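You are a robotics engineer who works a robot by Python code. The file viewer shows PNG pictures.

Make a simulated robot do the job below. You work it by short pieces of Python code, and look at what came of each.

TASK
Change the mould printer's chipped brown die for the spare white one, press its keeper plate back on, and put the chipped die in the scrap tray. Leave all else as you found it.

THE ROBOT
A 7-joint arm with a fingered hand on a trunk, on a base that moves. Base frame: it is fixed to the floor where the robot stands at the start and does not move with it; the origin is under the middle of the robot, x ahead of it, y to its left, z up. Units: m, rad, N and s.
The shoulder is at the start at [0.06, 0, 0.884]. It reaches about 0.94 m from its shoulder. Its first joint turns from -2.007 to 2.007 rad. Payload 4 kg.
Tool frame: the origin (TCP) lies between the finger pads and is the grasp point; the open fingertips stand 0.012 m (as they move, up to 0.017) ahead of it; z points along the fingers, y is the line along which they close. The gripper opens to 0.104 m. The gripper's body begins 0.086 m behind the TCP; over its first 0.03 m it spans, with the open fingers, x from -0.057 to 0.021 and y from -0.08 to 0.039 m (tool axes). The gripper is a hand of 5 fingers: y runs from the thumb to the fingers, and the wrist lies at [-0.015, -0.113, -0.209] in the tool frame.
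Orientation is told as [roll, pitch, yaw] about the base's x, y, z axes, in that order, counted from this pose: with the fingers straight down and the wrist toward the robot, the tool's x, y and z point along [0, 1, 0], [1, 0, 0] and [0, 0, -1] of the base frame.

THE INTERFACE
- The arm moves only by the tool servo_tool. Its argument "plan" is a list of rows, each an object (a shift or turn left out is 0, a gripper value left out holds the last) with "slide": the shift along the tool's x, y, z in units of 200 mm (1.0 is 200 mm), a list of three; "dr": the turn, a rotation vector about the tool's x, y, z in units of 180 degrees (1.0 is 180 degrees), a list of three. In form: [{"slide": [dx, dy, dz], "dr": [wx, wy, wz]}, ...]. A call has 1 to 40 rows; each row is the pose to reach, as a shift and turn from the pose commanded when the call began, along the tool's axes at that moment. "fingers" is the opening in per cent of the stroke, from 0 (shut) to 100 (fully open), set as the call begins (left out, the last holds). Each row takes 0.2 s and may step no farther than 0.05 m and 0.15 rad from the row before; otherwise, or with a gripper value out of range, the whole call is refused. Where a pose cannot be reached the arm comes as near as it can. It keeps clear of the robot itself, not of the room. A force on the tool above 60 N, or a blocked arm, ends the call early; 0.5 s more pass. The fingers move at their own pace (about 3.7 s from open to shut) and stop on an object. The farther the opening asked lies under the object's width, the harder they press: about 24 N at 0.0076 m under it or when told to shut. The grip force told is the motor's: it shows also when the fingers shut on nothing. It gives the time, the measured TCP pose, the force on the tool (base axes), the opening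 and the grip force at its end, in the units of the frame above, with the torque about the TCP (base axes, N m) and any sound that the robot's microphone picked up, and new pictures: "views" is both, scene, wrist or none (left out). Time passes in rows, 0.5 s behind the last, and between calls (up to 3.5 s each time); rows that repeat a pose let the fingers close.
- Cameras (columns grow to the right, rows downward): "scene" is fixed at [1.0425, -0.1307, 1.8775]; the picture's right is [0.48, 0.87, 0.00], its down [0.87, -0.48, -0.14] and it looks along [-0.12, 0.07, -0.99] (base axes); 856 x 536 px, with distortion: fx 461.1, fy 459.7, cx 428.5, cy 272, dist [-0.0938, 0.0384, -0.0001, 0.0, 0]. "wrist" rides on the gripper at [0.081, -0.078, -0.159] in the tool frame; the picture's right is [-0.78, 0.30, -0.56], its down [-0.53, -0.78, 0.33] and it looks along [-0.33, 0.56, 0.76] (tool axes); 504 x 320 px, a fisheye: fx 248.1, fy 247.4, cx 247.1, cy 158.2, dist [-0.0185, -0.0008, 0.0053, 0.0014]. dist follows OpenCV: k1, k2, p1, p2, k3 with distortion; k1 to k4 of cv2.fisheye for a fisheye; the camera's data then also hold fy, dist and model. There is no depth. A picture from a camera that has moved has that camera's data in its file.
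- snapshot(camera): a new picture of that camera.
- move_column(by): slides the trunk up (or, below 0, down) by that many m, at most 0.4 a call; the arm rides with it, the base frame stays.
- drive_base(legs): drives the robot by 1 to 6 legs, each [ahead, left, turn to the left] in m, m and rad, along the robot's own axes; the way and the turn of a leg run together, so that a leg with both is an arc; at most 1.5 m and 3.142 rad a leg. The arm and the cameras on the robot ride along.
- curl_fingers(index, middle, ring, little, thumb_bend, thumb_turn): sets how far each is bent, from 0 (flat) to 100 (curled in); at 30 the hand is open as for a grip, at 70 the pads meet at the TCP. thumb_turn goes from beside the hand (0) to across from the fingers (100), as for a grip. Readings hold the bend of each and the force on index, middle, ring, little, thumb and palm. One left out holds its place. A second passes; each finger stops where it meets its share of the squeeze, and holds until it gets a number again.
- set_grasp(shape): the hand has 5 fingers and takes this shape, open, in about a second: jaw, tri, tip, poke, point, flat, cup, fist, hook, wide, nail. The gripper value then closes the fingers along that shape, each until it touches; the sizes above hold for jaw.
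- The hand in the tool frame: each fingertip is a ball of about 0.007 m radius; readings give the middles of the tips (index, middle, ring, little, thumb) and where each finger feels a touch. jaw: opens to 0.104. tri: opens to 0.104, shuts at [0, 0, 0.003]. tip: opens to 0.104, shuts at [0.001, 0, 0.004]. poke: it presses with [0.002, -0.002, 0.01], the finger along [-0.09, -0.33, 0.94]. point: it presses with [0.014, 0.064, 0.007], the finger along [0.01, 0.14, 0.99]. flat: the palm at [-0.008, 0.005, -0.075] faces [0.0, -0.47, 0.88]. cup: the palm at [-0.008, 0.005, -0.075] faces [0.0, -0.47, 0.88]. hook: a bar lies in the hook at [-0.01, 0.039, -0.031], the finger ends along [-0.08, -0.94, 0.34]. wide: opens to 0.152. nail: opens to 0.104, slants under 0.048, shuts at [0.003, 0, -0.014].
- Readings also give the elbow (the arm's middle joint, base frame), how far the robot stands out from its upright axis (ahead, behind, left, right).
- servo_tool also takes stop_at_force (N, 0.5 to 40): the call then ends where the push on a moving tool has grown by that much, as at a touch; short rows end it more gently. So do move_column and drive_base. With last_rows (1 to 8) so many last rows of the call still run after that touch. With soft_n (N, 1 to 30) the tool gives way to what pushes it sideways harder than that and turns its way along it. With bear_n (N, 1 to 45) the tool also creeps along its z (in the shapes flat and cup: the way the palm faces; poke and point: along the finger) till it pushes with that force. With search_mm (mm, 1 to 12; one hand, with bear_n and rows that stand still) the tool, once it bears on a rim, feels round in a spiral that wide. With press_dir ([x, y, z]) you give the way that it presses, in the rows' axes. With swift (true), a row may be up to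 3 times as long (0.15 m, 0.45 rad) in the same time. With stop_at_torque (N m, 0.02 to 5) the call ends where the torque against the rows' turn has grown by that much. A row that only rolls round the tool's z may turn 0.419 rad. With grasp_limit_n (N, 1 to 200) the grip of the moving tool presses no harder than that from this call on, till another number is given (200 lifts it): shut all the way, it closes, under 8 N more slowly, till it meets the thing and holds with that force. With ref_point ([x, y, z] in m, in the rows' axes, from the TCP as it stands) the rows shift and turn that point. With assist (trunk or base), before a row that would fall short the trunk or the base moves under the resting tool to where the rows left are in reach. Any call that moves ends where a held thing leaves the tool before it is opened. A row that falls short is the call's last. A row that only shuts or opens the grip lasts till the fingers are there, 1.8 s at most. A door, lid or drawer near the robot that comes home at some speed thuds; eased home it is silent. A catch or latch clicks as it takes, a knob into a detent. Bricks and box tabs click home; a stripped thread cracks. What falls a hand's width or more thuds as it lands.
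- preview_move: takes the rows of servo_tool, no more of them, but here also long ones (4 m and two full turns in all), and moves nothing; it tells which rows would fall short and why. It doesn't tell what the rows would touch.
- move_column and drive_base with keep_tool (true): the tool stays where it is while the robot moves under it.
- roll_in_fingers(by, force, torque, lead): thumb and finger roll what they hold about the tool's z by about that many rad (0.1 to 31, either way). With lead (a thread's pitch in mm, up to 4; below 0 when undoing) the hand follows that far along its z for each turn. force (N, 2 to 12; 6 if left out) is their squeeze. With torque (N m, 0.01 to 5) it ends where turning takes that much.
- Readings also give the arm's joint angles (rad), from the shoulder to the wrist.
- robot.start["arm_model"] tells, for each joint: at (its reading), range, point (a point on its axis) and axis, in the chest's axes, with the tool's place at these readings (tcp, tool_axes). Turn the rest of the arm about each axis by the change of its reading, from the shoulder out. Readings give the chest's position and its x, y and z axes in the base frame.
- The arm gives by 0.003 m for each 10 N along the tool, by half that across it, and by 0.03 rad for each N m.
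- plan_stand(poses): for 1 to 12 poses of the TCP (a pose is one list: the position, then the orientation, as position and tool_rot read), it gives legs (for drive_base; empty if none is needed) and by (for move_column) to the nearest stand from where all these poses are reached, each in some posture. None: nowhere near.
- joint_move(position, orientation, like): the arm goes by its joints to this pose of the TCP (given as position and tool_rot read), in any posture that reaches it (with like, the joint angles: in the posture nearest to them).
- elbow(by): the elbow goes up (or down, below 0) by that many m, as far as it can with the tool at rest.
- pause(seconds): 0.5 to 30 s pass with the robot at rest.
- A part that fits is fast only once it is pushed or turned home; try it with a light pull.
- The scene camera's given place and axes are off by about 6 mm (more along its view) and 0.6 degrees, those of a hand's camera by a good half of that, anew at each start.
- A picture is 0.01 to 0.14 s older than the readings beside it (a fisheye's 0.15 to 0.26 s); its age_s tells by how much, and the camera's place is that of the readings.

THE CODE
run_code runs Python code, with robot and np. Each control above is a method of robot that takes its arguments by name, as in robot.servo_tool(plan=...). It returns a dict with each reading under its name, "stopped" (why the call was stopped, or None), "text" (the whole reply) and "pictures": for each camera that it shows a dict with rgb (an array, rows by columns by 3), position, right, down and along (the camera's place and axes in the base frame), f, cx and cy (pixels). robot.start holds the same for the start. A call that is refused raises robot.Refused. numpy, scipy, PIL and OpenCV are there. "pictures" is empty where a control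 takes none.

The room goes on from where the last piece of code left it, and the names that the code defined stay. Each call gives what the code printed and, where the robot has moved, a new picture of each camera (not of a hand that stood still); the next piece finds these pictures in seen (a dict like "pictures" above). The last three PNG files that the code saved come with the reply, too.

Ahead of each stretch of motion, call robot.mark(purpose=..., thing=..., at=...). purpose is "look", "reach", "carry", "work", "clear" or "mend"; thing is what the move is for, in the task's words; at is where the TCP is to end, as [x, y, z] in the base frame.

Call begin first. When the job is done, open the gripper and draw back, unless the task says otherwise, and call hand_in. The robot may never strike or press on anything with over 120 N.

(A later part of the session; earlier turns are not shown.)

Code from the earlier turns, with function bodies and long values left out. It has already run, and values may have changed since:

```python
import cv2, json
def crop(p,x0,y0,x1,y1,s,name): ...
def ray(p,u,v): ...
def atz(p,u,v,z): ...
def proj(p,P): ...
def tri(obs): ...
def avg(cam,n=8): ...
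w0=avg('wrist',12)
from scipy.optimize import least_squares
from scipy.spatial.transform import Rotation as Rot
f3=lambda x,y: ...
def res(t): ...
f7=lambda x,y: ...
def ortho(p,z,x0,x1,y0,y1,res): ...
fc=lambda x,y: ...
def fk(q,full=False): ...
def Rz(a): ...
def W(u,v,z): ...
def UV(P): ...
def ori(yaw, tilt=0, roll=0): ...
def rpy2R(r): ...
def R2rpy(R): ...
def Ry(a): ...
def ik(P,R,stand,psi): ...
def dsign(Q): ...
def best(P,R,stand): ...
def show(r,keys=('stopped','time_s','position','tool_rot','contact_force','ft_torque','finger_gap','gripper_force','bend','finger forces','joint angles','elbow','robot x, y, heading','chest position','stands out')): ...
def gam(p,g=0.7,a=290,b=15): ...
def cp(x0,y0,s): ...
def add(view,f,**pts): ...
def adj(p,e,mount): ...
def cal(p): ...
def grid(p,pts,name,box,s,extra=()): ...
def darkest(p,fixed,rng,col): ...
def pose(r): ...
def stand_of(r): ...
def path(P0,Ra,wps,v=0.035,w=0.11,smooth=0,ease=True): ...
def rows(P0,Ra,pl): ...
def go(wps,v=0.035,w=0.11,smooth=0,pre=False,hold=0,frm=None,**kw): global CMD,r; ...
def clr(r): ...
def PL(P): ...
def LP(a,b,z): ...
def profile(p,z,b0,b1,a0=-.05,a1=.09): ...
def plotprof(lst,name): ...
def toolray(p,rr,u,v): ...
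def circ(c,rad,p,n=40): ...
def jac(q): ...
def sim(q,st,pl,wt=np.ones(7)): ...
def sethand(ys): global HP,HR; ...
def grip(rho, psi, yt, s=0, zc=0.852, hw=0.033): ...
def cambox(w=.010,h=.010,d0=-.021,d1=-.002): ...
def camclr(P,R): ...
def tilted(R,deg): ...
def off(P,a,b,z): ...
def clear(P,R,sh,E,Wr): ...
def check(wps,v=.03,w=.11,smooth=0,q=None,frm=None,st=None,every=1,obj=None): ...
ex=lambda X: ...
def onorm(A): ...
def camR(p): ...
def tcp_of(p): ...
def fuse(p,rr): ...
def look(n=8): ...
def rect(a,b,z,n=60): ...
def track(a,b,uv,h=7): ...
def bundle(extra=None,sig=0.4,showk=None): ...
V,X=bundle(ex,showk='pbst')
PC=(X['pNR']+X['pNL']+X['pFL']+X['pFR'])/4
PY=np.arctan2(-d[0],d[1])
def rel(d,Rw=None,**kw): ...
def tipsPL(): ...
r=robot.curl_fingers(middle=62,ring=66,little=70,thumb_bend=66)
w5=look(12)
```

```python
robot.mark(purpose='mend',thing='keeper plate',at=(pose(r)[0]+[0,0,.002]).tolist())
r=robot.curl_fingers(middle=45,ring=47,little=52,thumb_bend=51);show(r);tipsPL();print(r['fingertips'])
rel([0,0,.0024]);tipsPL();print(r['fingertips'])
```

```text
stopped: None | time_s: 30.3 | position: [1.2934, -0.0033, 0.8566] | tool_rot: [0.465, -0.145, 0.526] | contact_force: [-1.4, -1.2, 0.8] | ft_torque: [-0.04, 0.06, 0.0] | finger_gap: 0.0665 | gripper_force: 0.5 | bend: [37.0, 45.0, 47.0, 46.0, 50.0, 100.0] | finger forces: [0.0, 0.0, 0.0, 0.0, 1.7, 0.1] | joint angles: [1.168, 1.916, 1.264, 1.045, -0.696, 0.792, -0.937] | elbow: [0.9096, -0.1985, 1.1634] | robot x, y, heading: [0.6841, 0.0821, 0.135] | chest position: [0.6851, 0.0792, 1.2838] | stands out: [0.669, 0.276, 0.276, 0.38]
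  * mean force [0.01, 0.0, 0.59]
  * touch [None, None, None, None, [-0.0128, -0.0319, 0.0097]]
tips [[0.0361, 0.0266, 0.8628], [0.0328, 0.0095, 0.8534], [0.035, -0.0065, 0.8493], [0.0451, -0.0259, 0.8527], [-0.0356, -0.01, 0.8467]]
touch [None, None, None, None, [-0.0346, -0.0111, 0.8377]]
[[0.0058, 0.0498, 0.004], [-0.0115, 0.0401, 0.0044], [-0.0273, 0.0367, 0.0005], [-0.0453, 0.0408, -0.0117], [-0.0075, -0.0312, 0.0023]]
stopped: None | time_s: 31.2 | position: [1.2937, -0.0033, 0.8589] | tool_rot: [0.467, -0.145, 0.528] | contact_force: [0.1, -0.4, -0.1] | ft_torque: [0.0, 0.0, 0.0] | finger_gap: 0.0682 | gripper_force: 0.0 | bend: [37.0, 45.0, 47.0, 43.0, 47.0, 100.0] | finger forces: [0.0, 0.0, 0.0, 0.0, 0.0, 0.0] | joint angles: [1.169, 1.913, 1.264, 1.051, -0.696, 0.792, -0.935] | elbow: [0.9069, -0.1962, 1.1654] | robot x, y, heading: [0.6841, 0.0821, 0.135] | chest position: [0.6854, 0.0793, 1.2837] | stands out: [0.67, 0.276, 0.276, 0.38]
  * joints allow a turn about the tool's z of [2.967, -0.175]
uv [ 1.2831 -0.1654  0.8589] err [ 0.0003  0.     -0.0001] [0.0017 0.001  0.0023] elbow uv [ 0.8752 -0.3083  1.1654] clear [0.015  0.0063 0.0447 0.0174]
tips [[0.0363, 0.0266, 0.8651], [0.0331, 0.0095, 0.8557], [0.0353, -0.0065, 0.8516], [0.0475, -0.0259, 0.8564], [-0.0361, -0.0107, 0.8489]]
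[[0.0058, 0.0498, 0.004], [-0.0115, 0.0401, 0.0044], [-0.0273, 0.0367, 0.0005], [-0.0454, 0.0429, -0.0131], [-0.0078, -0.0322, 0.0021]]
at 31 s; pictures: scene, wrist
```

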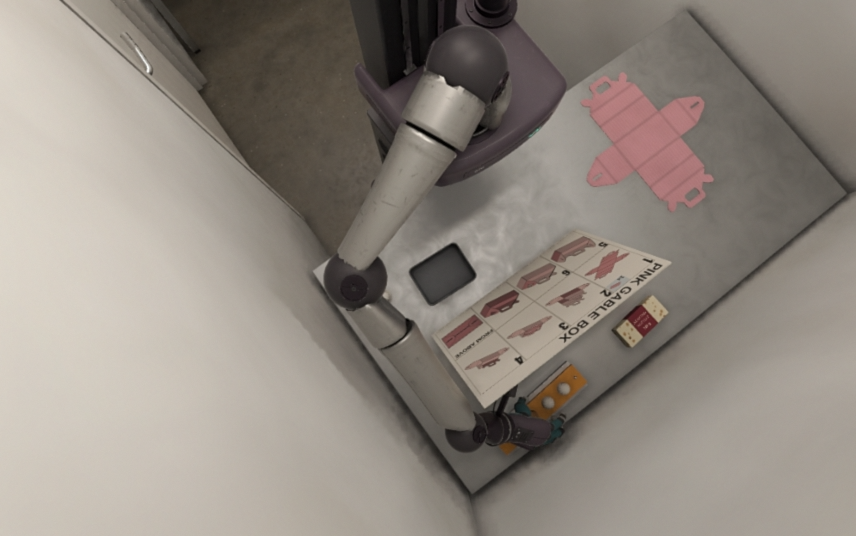

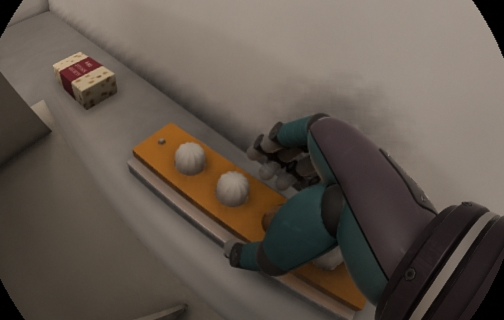

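```python
P,R=pose(r);th=np.array(r['fingertips'][4]);Rn=tilted(R,3.6)
Pn=off(P+R@th,0.0006,0.004,-0.0009)-Rn@th
sethand(np.array(r['fingertips'])[:,1]);_=check([(Pn,Rn)])
print(PL(Pn+np.array(r['fingertips'])@Rn.T))
robot.mark(purpose='reach',thing='keeper plate',at=Pn.tolist())
go([(Pn,Rn)],v=.003,w=.03,stop_at_force=4);tipsPL()
if r['stopped'] is None and max(r['finger forces'])<1.5:
    r=robot.curl_fingers(middle=68,ring=72,little=76,thumb_bend=80);show(r);tipsPL();print(r['fingertips'])
w5=look();crop(gam(w5),110,100,390,320,5,'a.png')
```

```text
0 [ 1.284 -0.161  0.856] E [ 0.893 -0.307  1.174] clr [0.01  0.003 0.046 0.025] [ 1.13  1.89  1.24  1.02 -0.69  0.82 -0.88]  
[[ 0.0378  0.0306  0.8597]
 [ 0.034   0.0135  0.8504]
 [ 0.0359 -0.0025  0.8462]
 [ 0.0484 -0.0219  0.8503]
 [-0.0355 -0.0067  0.848 ]]
stopped: None | time_s: 32.7 | position: [1.2956, 0.0016, 0.8558] | tool_rot: [0.484, -0.086, 0.524] | contact_force: [0.8, 0.0, -1.0] | ft_torque: [0.01, 0.0, 0.02] | finger_gap: 0.0668 | gripper_force: 0.1 | bend: [37.0, 45.0, 47.0, 42.0, 51.0, 100.0] | finger forces: [0.0, 0.0, 0.0, 0.0, 0.1, 0.1] | joint angles: [1.127, 1.888, 1.236, 1.025, -0.693, 0.808, -0.874] | elbow: [0.9215, -0.1906, 1.1764] | robot x, y, heading: [0.6841, 0.0821, 0.135] | chest position: [0.6854, 0.0794, 1.2837] | stands out: [0.672, 0.276, 0.276, 0.375]
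  * joints allow a turn about the tool's z of [2.793, -0.175]
uv [ 1.2856 -0.1608  0.8558] err [ 0.0016  0.0007 -0.0004] [-0.0018 -0.0019 -0.002 ] elbow uv [ 0.8903 -0.3046  1.1764] clear [0.0092 0.0017 0.0484 0.0267]
tips [[0.0396, 0.0309, 0.8592], [0.0357, 0.0138, 0.85], [0.0376, -0.0022, 0.8459], [0.0519, -0.0205, 0.8504], [-0.0327, -0.0035, 0.8494]]
stopped: None | time_s: 34.2 | position: [1.2959, 0.0013, 0.859] | tool_rot: [0.482, -0.1, 0.526] | contact_force: [-1.7, 0.5, 6.8] | ft_torque: [0.1, -0.34, -0.02] | finger_gap: 0.0641 | gripper_force: 14.7 | bend: [37.0, 46.0, 50.0, 54.0, 62.0, 100.0] | finger forces: [0.0, 8.5, 6.3, 0.6, 14.5, 0.0] | joint angles: [1.133, 1.888, 1.244, 1.03, -0.691, 0.806, -0.885] | elbow: [0.9229, -0.1894, 1.1747] | robot x, y, heading: [0.6841, 0.0821, 0.135] | chest position: [0.6843, 0.079, 1.2836] | stands out: [0.67, 0.276, 0.276, 0.376]
  * mean force [-0.36, 0.38, 4.29]
  * touch [None, [-0.0149, 0.0326, 0.012], [-0.033, 0.0329, 0.0083], [-0.0486, 0.017, -0.0099], [-0.0083, -0.0229, 0.0045]]
tips [[0.0397, 0.0306, 0.8631], [0.0316, 0.0119, 0.8479], [0.0358, -0.007, 0.8454], [0.0338, -0.0298, 0.8455], [-0.0298, -0.0034, 0.8488]]
touch [None, [0.0295, 0.012, 0.8448], [0.0358, -0.0047, 0.8397], [0.0268, -0.031, 0.847], [-0.0247, -0.0031, 0.8489]]
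[[0.0058, 0.0498, 0.004], [-0.0142, 0.0348, 0.0091], [-0.0323, 0.0328, 0.0022], [-0.0505, 0.0239, -0.0084], [-0.0069, -0.0279, 0.0048]]
cam-vs-tcp [-0.002   0.0008 -0.0019]
at 34 s; pictures: scene, wrist, a.png
```

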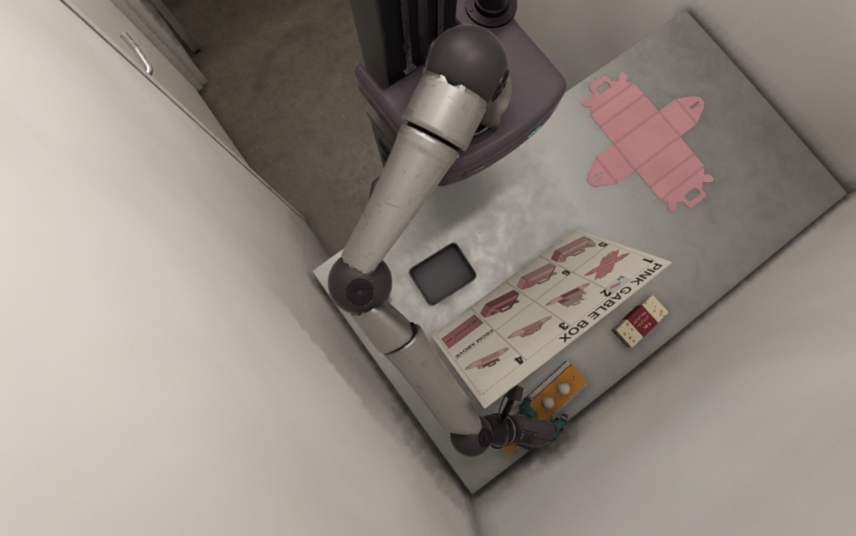

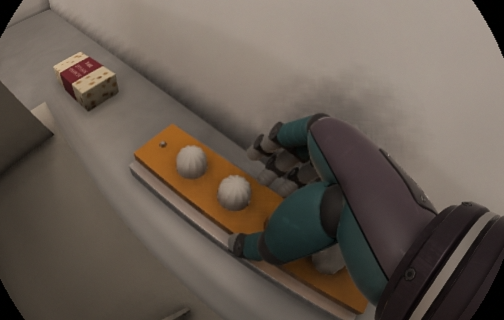

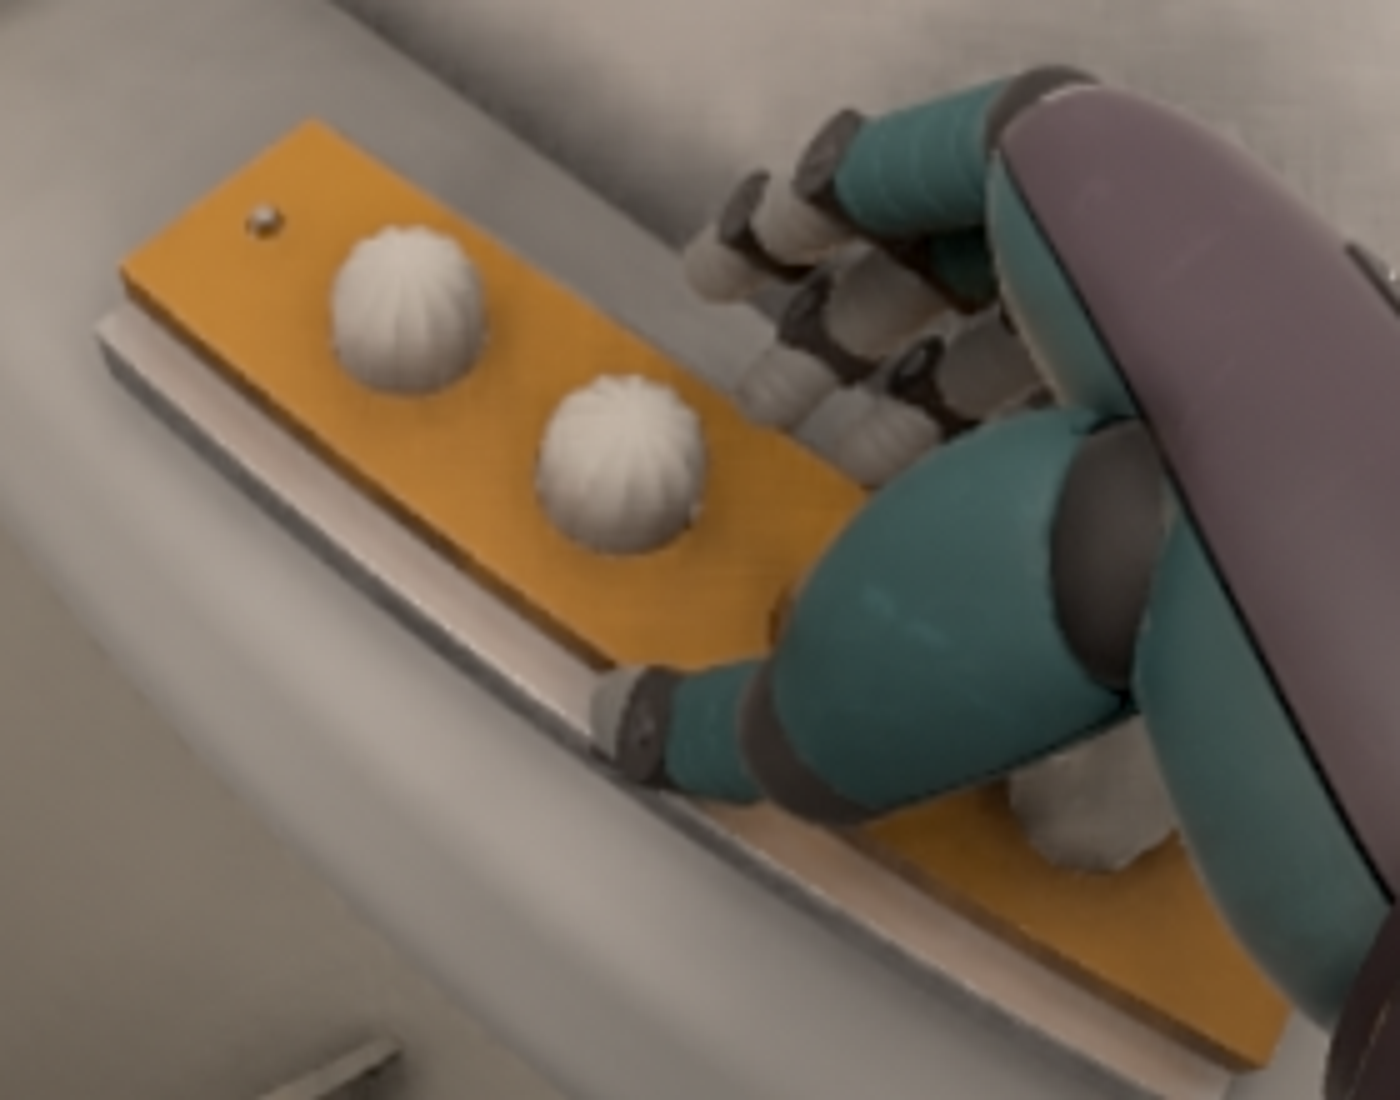

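```python
robot.mark(purpose='work',thing='keeper plate',at=(pose(r)[0]+[0,0,.03]).tolist())
rel([0,0,.006],v=.002,hold=2,stop_at_force=25);tipsPL();print(r['fingertips'])
w5=look();crop(gam(w5),110,100,390,320,5,'a.png')
```

```text
stopped: None | time_s: 35.7 | position: [1.2949, 0.0027, 0.8598] | tool_rot: [0.484, -0.092, 0.521] | contact_force: [0.0, -1.4, -4.0] | ft_torque: [0.11, -0.11, -0.07] | finger_gap: 0.0641 | gripper_force: 12.6 | bend: [37.0, 46.0, 49.0, 54.0, 62.0, 100.0] | finger forces: [0.1, 6.4, 5.9, 1.1, 11.8, 0.0] | joint angles: [1.136, 1.88, 1.236, 1.042, -0.691, 0.803, -0.869] | elbow: [0.9201, -0.194, 1.1769] | robot x, y, heading: [0.6841, 0.0821, 0.135] | chest position: [0.6857, 0.0786, 1.2837] | stands out: [0.669, 0.276, 0.276, 0.375]
  * mean force [-0.24, -0.52, -3.7]
  * touch [None, [-0.0129, 0.0316, 0.01], [-0.0355, 0.0321, 0.0092], [-0.0548, 0.02, -0.0062], [-0.01, -0.0227, 0.0057]]
  * joints allow a turn about the tool's z of [2.793, -0.175]
uv [ 1.285  -0.1596  0.8598] err [-0.001   0.0014 -0.0052] [-0.0023  0.0079 -0.0048] elbow uv [ 0.8885 -0.3078  1.1769] clear [0.0091 0.0025 0.0452 0.0236]
tips [[0.0392, 0.032, 0.8635], [0.0325, 0.0137, 0.8483], [0.0352, -0.006, 0.8453], [0.0319, -0.0312, 0.8435], [-0.0303, -0.0023, 0.8493]]
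touch [None, [0.0273, 0.0138, 0.8479], [0.0348, -0.0052, 0.8382], [0.0303, -0.0321, 0.8417], [-0.0248, -0.0022, 0.8481]]
[[0.0058, 0.0498, 0.004], [-0.0144, 0.0365, 0.0093], [-0.033, 0.0329, 0.0025], [-0.0537, 0.0219, -0.0075], [-0.0078, -0.0278, 0.0049]]
cam-vs-tcp [ 0.0007 -0.0004  0.0001]
at 36 s; pictures: scene, wrist, a.png
```

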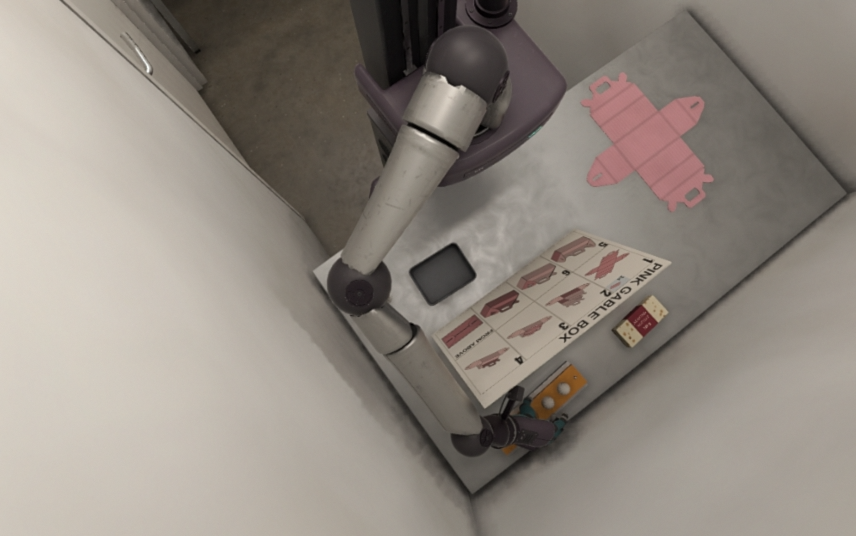

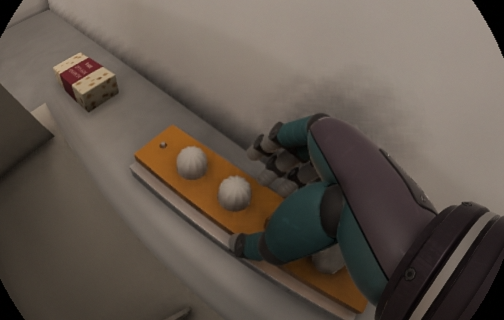

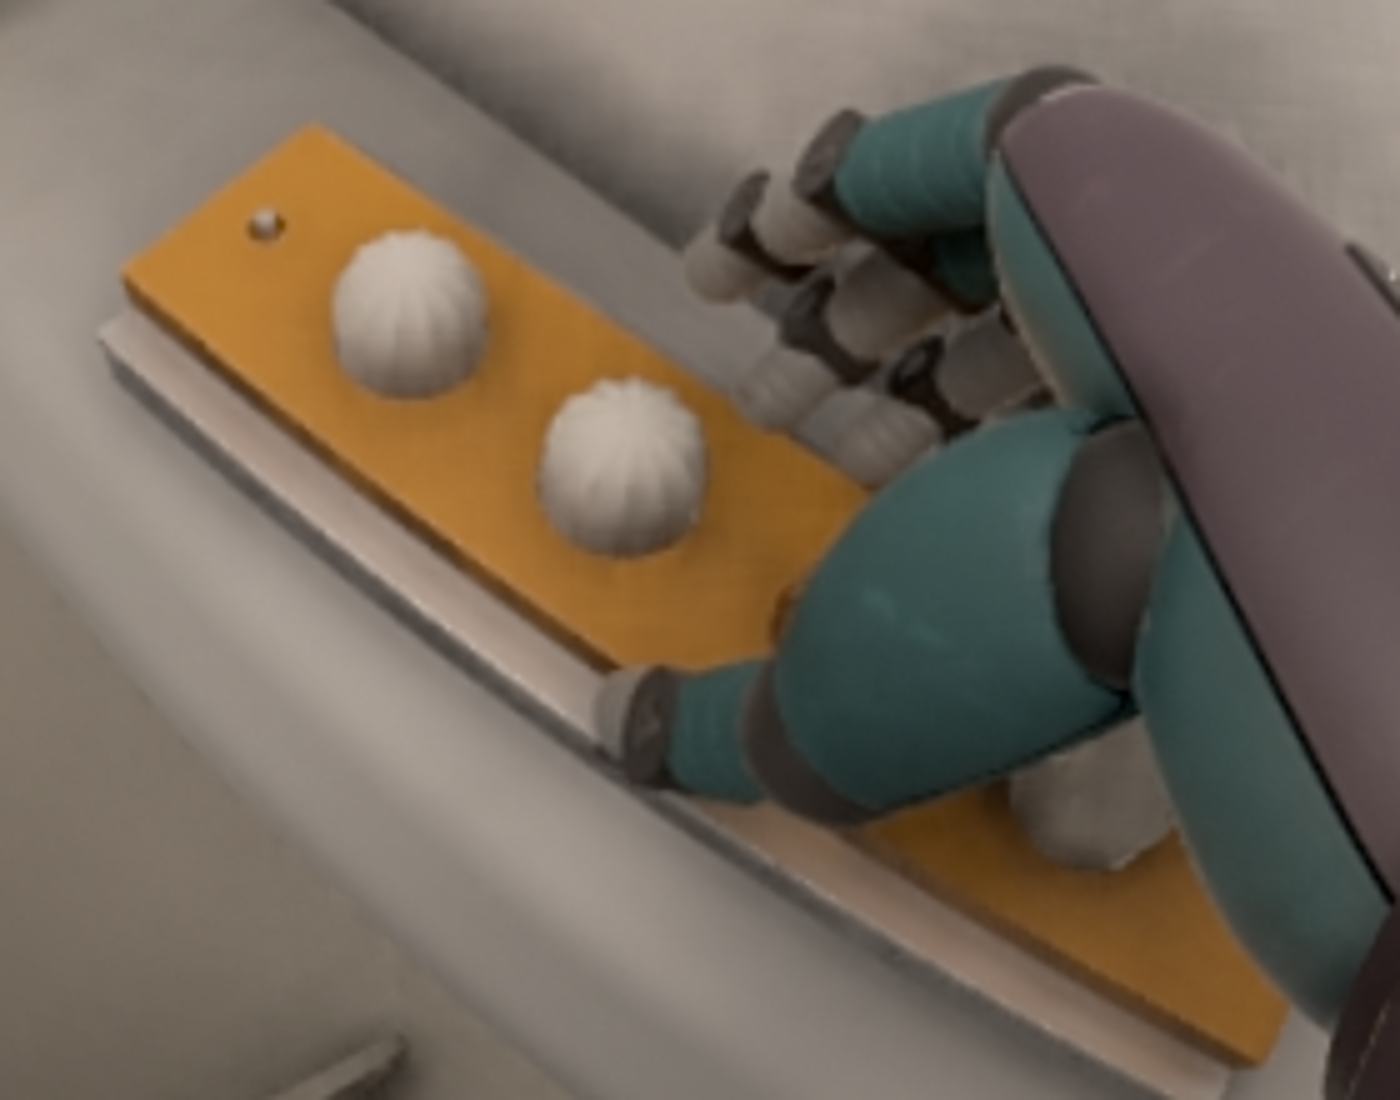

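```python
rel([0,0,.008],v=.002,hold=2,stop_at_force=25);tipsPL();print(r['fingertips'])
w5=look();crop(gam(w5),110,100,390,320,5,'a.png')
```

```text
stopped: stopped in row 8: the held thing left the tool; the commanded pose is now the measured one | time_s: 38.0 | position: [1.297, 0.0047, 0.8711] | tool_rot: [0.486, -0.094, 0.531] | contact_force: [3.2, 1.9, -0.4] | ft_torque: [0.03, -0.04, 0.11] | finger_gap: 0.0452 | gripper_force: 1.6 | bend: [37.0, 53.0, 58.0, 53.0, 67.0, 100.0] | finger forces: [0.0, 0.0, 3.3, 0.0, 0.1, 0.0] | joint angles: [1.134, 1.861, 1.239, 1.056, -0.684, 0.808, -0.857] | elbow: [0.9214, -0.1923, 1.1861] | robot x, y, heading: [0.6841, 0.0821, 0.135] | chest position: [0.6858, 0.0791, 1.2838] | stands out: [0.666, 0.276, 0.276, 0.374]
  * mean force [3.36, 1.35, 0.27]
  * touch [None, None, [-0.0364, 0.0213, 0.0087], None, None]
  * joints allow a turn about the tool's z of [2.793, -0.349]
  * stopped in row 8 the held thing left the tool; the commanded pose is now the measured one
uv [ 1.2874 -0.1579  0.8711] err [0.0021 0.002  0.0033] [ 0.0027 -0.0007  0.0102] elbow uv [ 0.89   -0.3063  1.1861] clear [ 0.0083 -0.0002  0.0467  0.0202]
tips [[0.0414, 0.034, 0.875], [0.0232, 0.013, 0.8597], [0.0275, -0.0097, 0.8552], [0.0349, -0.0333, 0.8542], [-0.0085, 0.0013, 0.8657]]
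touch [None, None, [0.0276, -0.0076, 0.8485], None, None]
[[0.0058, 0.0498, 0.004], [-0.0128, 0.0246, 0.0088], [-0.035, 0.0212, 0.0018], [-0.0573, 0.0207, -0.0089], [-0.0096, -0.0084, 0.0002]]
cam-vs-tcp [-0.0004 -0.0013 -0.0003]
at 38 s; pictures: scene, wrist, a.png
```

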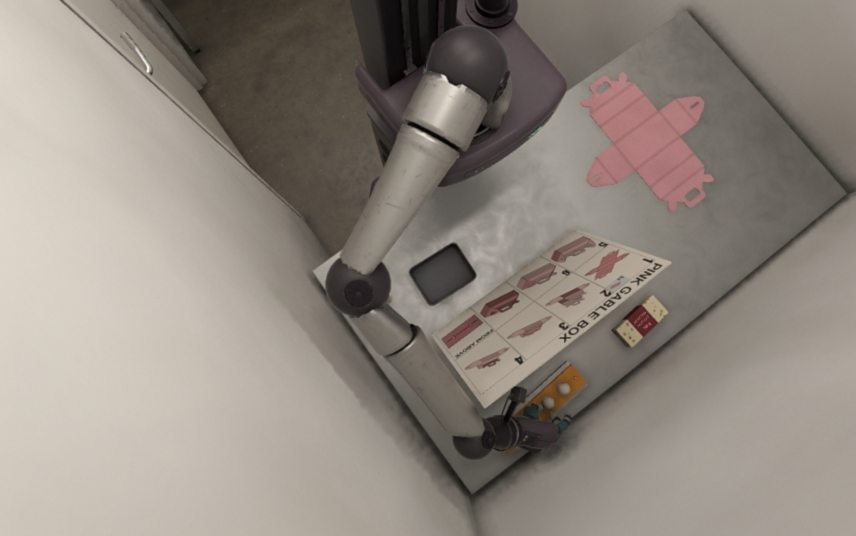

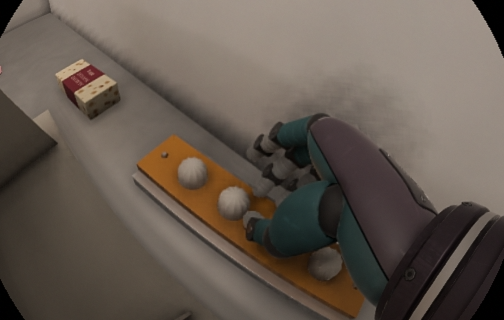

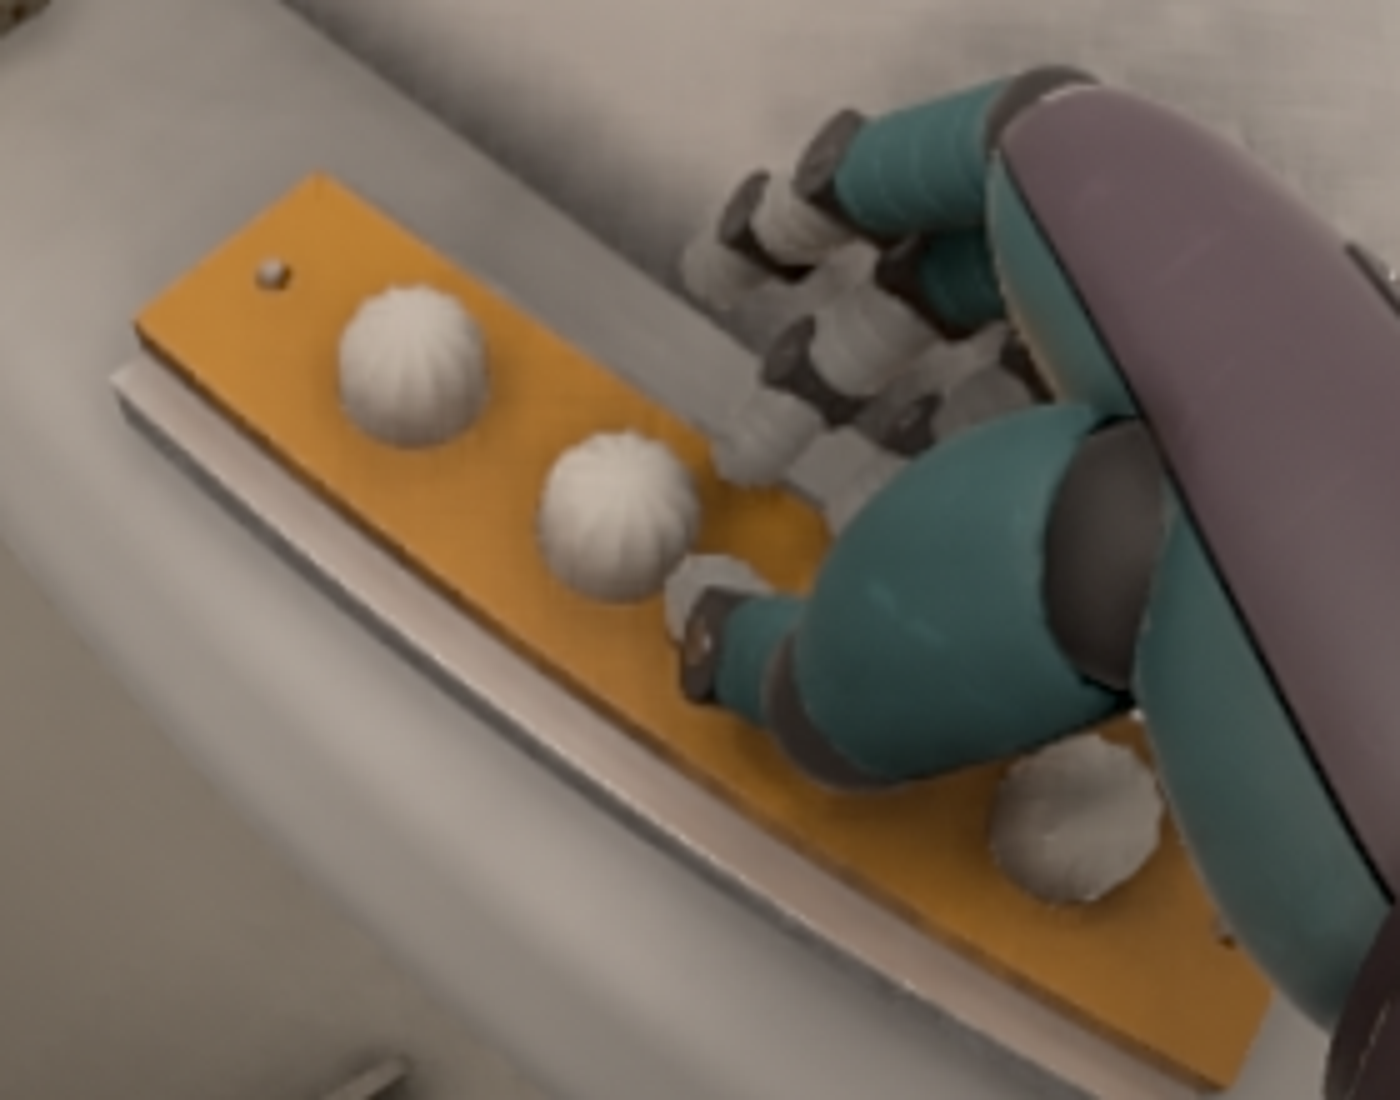

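```python
from scipy.ndimage import map_coordinates,gaussian_filter1d
def handmask(p):
    f=p['f64'];m=((f[...,1]-f[...,0])>3).astype(np.uint8)
    return cv2.dilate(m,np.ones((9,9),np.uint8))>0
def chan(p,k):
    f=p['f64']
    return f@[.3,.59,.11] if k=='L' else (f[...,0]-f[...,2]) if k=='O' else f[...,2]
def line(a,b,n): return np.linspace(np.array(a,float),np.array(b,float),n)
def fitedges(p,edges,T0_,prior=(1,1,1,.003,.003,1),rng=(3,2,1.5),mask=None,name=None,box=(100,60,420,320),s=4,verbose=True):
    # edges: (pts in object frame, outward dir, channel, sign of change going outward)
    P0,Ra=T0_;x=np.zeros(6);M=handmask(p) if mask is None else mask
    Tf=lambda x:(P0+Ra@x[:3],Ra@Rot.from_rotvec(x[3:]).as_matrix())
    for rg in rng:
        P,R=Tf(x);D=[]
        for ei,(pts,out,ch,sg) in enumerate(edges):
            I=chan(p,ch);Q=P+pts@R.T;uv=proj(p,Q);tg=np.gradient(uv,axis=0);n=np.stack([tg[:,1],-tg[:,0]],1);n/=np.linalg.norm(n,axis=1)[:,None]
            o=proj(p,Q+.001*np.atleast_2d(out)@R.T)-uv;n*=np.sign((o*n).sum(1))[:,None]
            t=np.arange(-rg-2,rg+2.01,.1)
            for q,c,nn in zip(pts,uv,n):
                if not(5<c[0]<I.shape[1]-6 and 5<c[1]<I.shape[0]-5) or M[int(c[1]),int(c[0])]: continue
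                g=sg*gaussian_filter1d(map_coordinates(I,[c[1]+t*nn[1],c[0]+t*nn[0]],order=1,mode='nearest'),6,order=1)*10
                k=np.argmax(g[20:-20])+20
                if k in(20,len(t)-21) or g[k]<3: continue
                D.append((q,c+t[k]*nn,nn,ei))
        q=np.array([d[0] for d in D]);m=np.array([d[1] for d in D]);n=np.array([d[2] for d in D]);ei=np.array([d[3] for d in D])
        def res(x):
            P,R=Tf(x);return np.r_[((proj(p,P+q@R.T)-m)*n).sum(1)/.6,x/np.array(prior)]
        so=least_squares(res,x,loss='soft_l1',x_scale=.001);x=so.x
    e=so.fun[:-6]*.6;P,R=Tf(x)
    if verbose: print('fit',x,[(int((ei==i).sum()),round(float(np.median(e[ei==i])),2)) if (ei==i).any() else None for i in range(len(edges))])
    if name: grid(p,np.vstack([P+E[0]@R.T for E in edges]),name,box,s)
    return P,R
HW,HL=.026,.119
PLATE=[(line([-HW,-.116,0],[-HW,.116,0],70),[-1,0,0],'L',-1),(line([HW,-.116,0],[HW,.116,0],70),[1,0,0],'O',-1),
       (line([-.023,HL,0],[.023,HL,0],20),[0,1,0],'O',-1),(line([-.023,-HL,0],[.023,-HL,0],20),[0,-1,0],'O',-1)]
TP0=(PC.copy(),Rz(PY))
Tref=fitedges(V['w4'],PLATE,TP0)
Tn=fitedges(cal(w5),PLATE,TP0,name='a.png')
def inplate(p,T,pts):
    P,R=tcp_of(p);return (P+np.atleast_2d(pts)@R.T-T[0])@T[1]
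print(inplate(w5,Tn,r['fingertips']),inplate(w5,Tn,r['touch'][2]))
plotprof([profile(V['w4'],PC[2],0.085,0.11),profile(cal(w5),PC[2],0.085,0.11),profile(cal(w5),PC[2],-0.11,-0.085)],'b.png');print(PL(cal(w5)['position']))
TX=np.array([0.0057,-0.0113,-0.0273,-0.042,0]);TZ=np.array([0.0042,0.0044,0.0003,-0.0124,0.003])
def grip2(rho,psi,yt,s,zt,dz):
    P,R,ys,tp,tl=grip(rho,psi,yt,s=s,zc=zt);th=np.array([0,yt,TZ[4]]);Rn=tilted(R,np.degrees(dz/.066));return P+R@th-Rn@th,Rn,ys
for rho,psi,s in[(25,12,-.004),(23,14,-.006),(22,12,-.012),(27,12,-.002)]:
    Pn,Rn,ys=grip2(rho,psi,-.031,s,0.8482,.0015);sethand([.038,.038,.038,.04,-.038]);print(rho,psi,s,ys)
    print(PL(Pn+np.stack([TX,ys,TZ],1)@Rn.T).round(4).tolist());_=check([(Pn,Rn)],every=99)
```

```text
fit [-0.0015 -0.0013  0.0013  0.0001  0.0102 -0.0021] [(51, 0.09), (37, 0.1), (20, -0.1), (8, -0.18)]
fit [-0.0007 -0.0006  0.0014 -0.0007  0.0087 -0.0001] [(67, 0.1), (32, 0.12), (20, -0.08), (7, -0.12)]
[[ 0.0416  0.0339  0.0247]
 [ 0.0235  0.013   0.0094]
 [ 0.0278 -0.0097  0.0049]
 [ 0.0352 -0.0333  0.004 ]
 [-0.0082  0.0013  0.0151]] [[ 0.028  -0.0076 -0.0018]]
[-0.0904 -0.0183  1.038 ]
25 12 -0.004 [ 0.0386  0.0342  0.0303  0.0271 -0.031 ]
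[[0.0332, 0.0158, 0.8582], [0.0331, 0.0002, 0.8503], [0.033, -0.0164, 0.8467], [0.0331, -0.0355, 0.8515], [-0.033, -0.004, 0.8482]]
0 [ 1.288 -0.163  0.863] E [ 0.884 -0.313  1.179] clr [0.008 0.001 0.04  0.02 ] [ 1.16  1.87  1.22  1.09 -0.7   0.73 -0.85]  
1 [ 1.289 -0.169  0.855] E [ 0.875 -0.315  1.176] clr [0.006 0.003 0.038 0.021] [ 1.19  1.89  1.21  1.12 -0.71  0.65 -0.83]  
23 14 -0.006 [ 0.0392  0.0344  0.0299  0.0261 -0.031 ]
[[0.0332, 0.0163, 0.8572], [0.0331, 0.0003, 0.8497], [0.033, -0.0165, 0.8467], [0.0331, -0.0356, 0.8521], [-0.033, -0.006, 0.8482]]
0 [ 1.288 -0.164  0.863] E [ 0.886 -0.313  1.182] clr [0.007 0.001 0.04  0.021] [ 1.16  1.87  1.22  1.09 -0.71  0.73 -0.85]  
1 [ 1.289 -0.169  0.854] E [ 0.88  -0.315  1.181] clr [0.004 0.002 0.038 0.022] [ 1.18  1.87  1.2   1.12 -0.73  0.65 -0.83]  
22 12 -0.012 [ 0.0384  0.0342  0.0304  0.0272 -0.031 ]
[[0.0332, 0.0079, 0.8564], [0.033, -0.0081, 0.8493], [0.033, -0.0249, 0.8467], [0.0331, -0.0437, 0.8525], [-0.033, -0.012, 0.8482]]
0 [ 1.289 -0.167  0.863] E [ 0.885 -0.314  1.185] clr [0.008 0.001 0.039 0.021] [ 1.16  1.86  1.21  1.1  -0.71  0.71 -0.83]  
1 [ 1.29  -0.176  0.854] E [ 0.878 -0.318  1.187] clr [0.004 0.002 0.035 0.022] [ 1.18  1.85  1.17  1.14 -0.74  0.61 -0.8 ]  
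27 12 -0.002 [ 0.0388  0.0343  0.0302  0.0269 -0.031 ]
[[0.0333, 0.0178, 0.8594], [0.0331, 0.0024, 0.8509], [0.033, -0.0141, 0.8467], [0.0331, -0.0334, 0.8507], [-0.033, -0.002, 0.8482]]
0 [ 1.288 -0.162  0.863] E [ 0.883 -0.312  1.175] clr [0.01  0.002 0.041 0.021] [ 1.16  1.89  1.23  1.08 -0.69  0.75 -0.86]  
1 [ 1.289 -0.167  0.855] E [ 0.873 -0.313  1.168] clr [0.01  0.003 0.04  0.021] [ 1.19  1.91  1.23  1.1  -0.69  0.69 -0.86]
at 38 s; pictures: a.png, b.png
```

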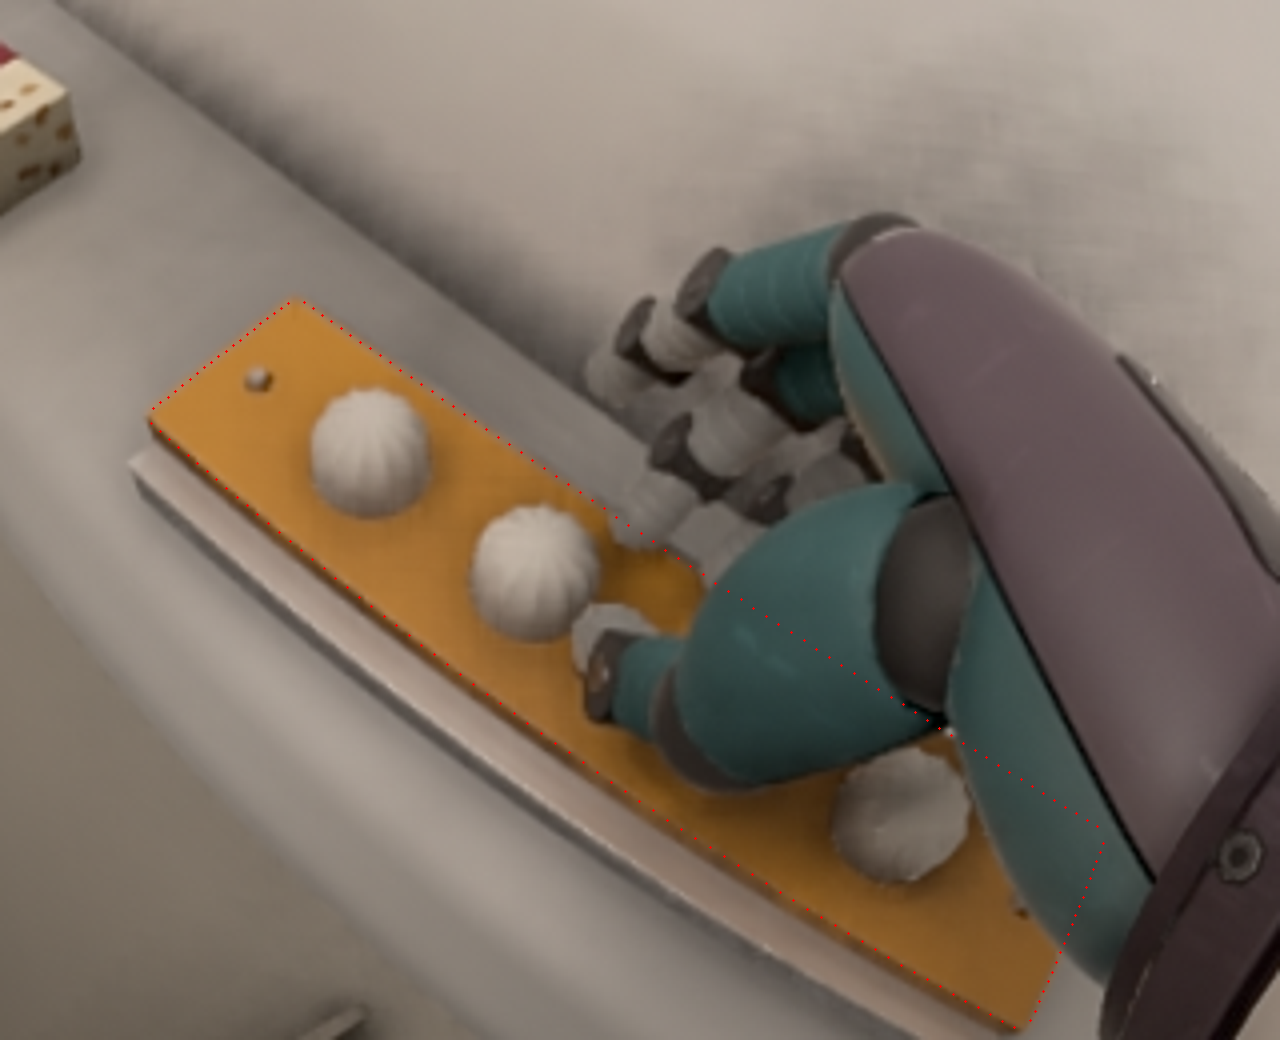

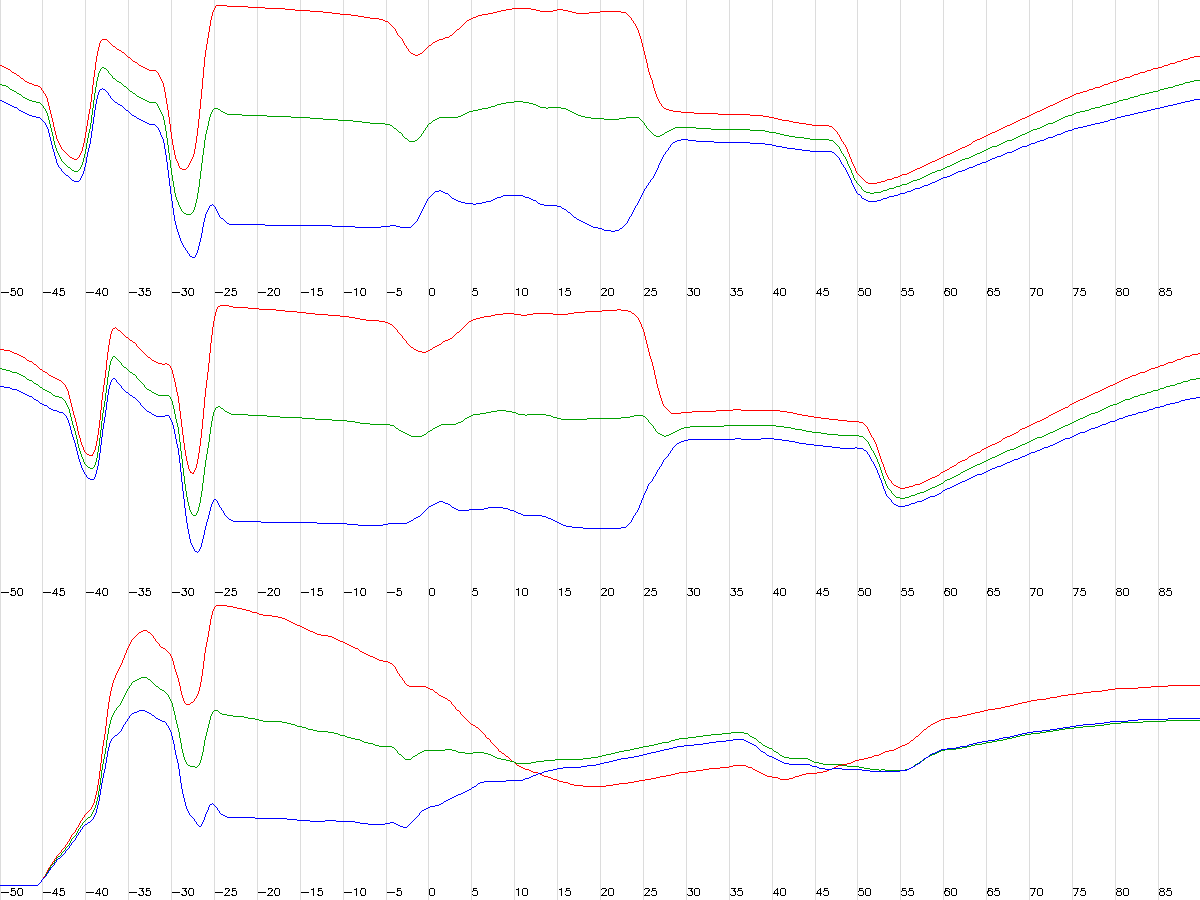

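```python
HW=.0257
PLATE=[(line([-HW,-.116,0],[-HW,.116,0],70),[-1,0,0],'L',-1),(line([HW,-.116,0],[HW,.116,0],70),[1,0,0],'O',-1),
       (line([-.023,HL,0],[.023,HL,0],20),[0,1,0],'O',-1),(line([-.023,-HL,0],[.023,-HL,0],20),[0,-1,0],'O',-1)]
PG,RG,ysG=grip2(26,13,-.031,-.003,0.8482,.0015)
robot.mark(purpose='mend',thing='keeper plate',at=PG.tolist())
go([(off(PG,0,0,.012),RG)],v=.002,w=.02,fingers=60,hold=3);tipsPL();print(r['fingertips'],r['shape'])
def where(name='a.png'):
    global wl,Tl
    wl=look();Tl=fitedges(cal(wl),PLATE,TP0,prior=(1,1,1,.002,.002,1),name=name)
    print('tips by camera',inplate(wl,Tl,r['fingertips']).round(4).tolist())
    if 'touch' in r: print('touch by camera',[None if t is None else inplate(wl,Tl,t).round(4).tolist() for t in r['touch']])
where()
```

```text
stopped: None | time_s: 40.4 | position: [1.2986, -0.0051, 0.8673] | tool_rot: [0.462, -0.131, 0.432] | contact_force: [0.1, 0.1, -0.3] | ft_torque: [0.0, 0.02, 0.01] | finger_gap: 0.0646 | gripper_force: 0.1 | bend: [46.0, 46.0, 46.0, 47.0, 44.0, 99.0] | finger forces: [0.1, 0.1, 0.1, 0.1, 0.1, 0.1] | joint angles: [1.196, 1.871, 1.22, 1.127, -0.695, 0.682, -0.833] | elbow: [0.9058, -0.2047, 1.1827] | robot x, y, heading: [0.6841, 0.0821, 0.135] | chest position: [0.6846, 0.0802, 1.2861] | stands out: [0.672, 0.276, 0.276, 0.381]
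  * mean force [-0.04, 0.12, -0.25]
  * joints allow a turn about the tool's z of [2.967, -0.175]
uv [ 1.2877 -0.1678  0.8673] err [-0.0008 -0.0008  0.0003] [ 0.002   0.003  -0.0062] elbow uv [ 0.873  -0.3166  1.1827] clear [0.0098 0.0034 0.0364 0.0147]
tips [[0.0307, 0.0168, 0.8714], [0.0358, 0.0021, 0.8642], [0.0411, -0.0128, 0.8605], [0.0425, -0.0311, 0.8642], [-0.0422, -0.0049, 0.8581]]
[[0.0059, 0.0374, 0.0038], [-0.0112, 0.0382, 0.0035], [-0.027, 0.0396, 0.0], [-0.0415, 0.0375, -0.0116], [-0.0003, -0.0396, 0.0044]] jaw
cam-vs-tcp [-0.0003 -0.0012 -0.0004]
fit [-0.0012 -0.0009  0.0019  0.0001  0.0001 -0.0017] [(54, 0.0), (41, 0.0), (20, -0.01), (3, -0.07)]
tips by camera [[0.0316, 0.0172, 0.0203], [0.0367, 0.0025, 0.0132], [0.0421, -0.0124, 0.0095], [0.0435, -0.0307, 0.0131], [-0.0412, -0.0047, 0.007]]
at 40 s; pictures: scene, wrist, a.png
```

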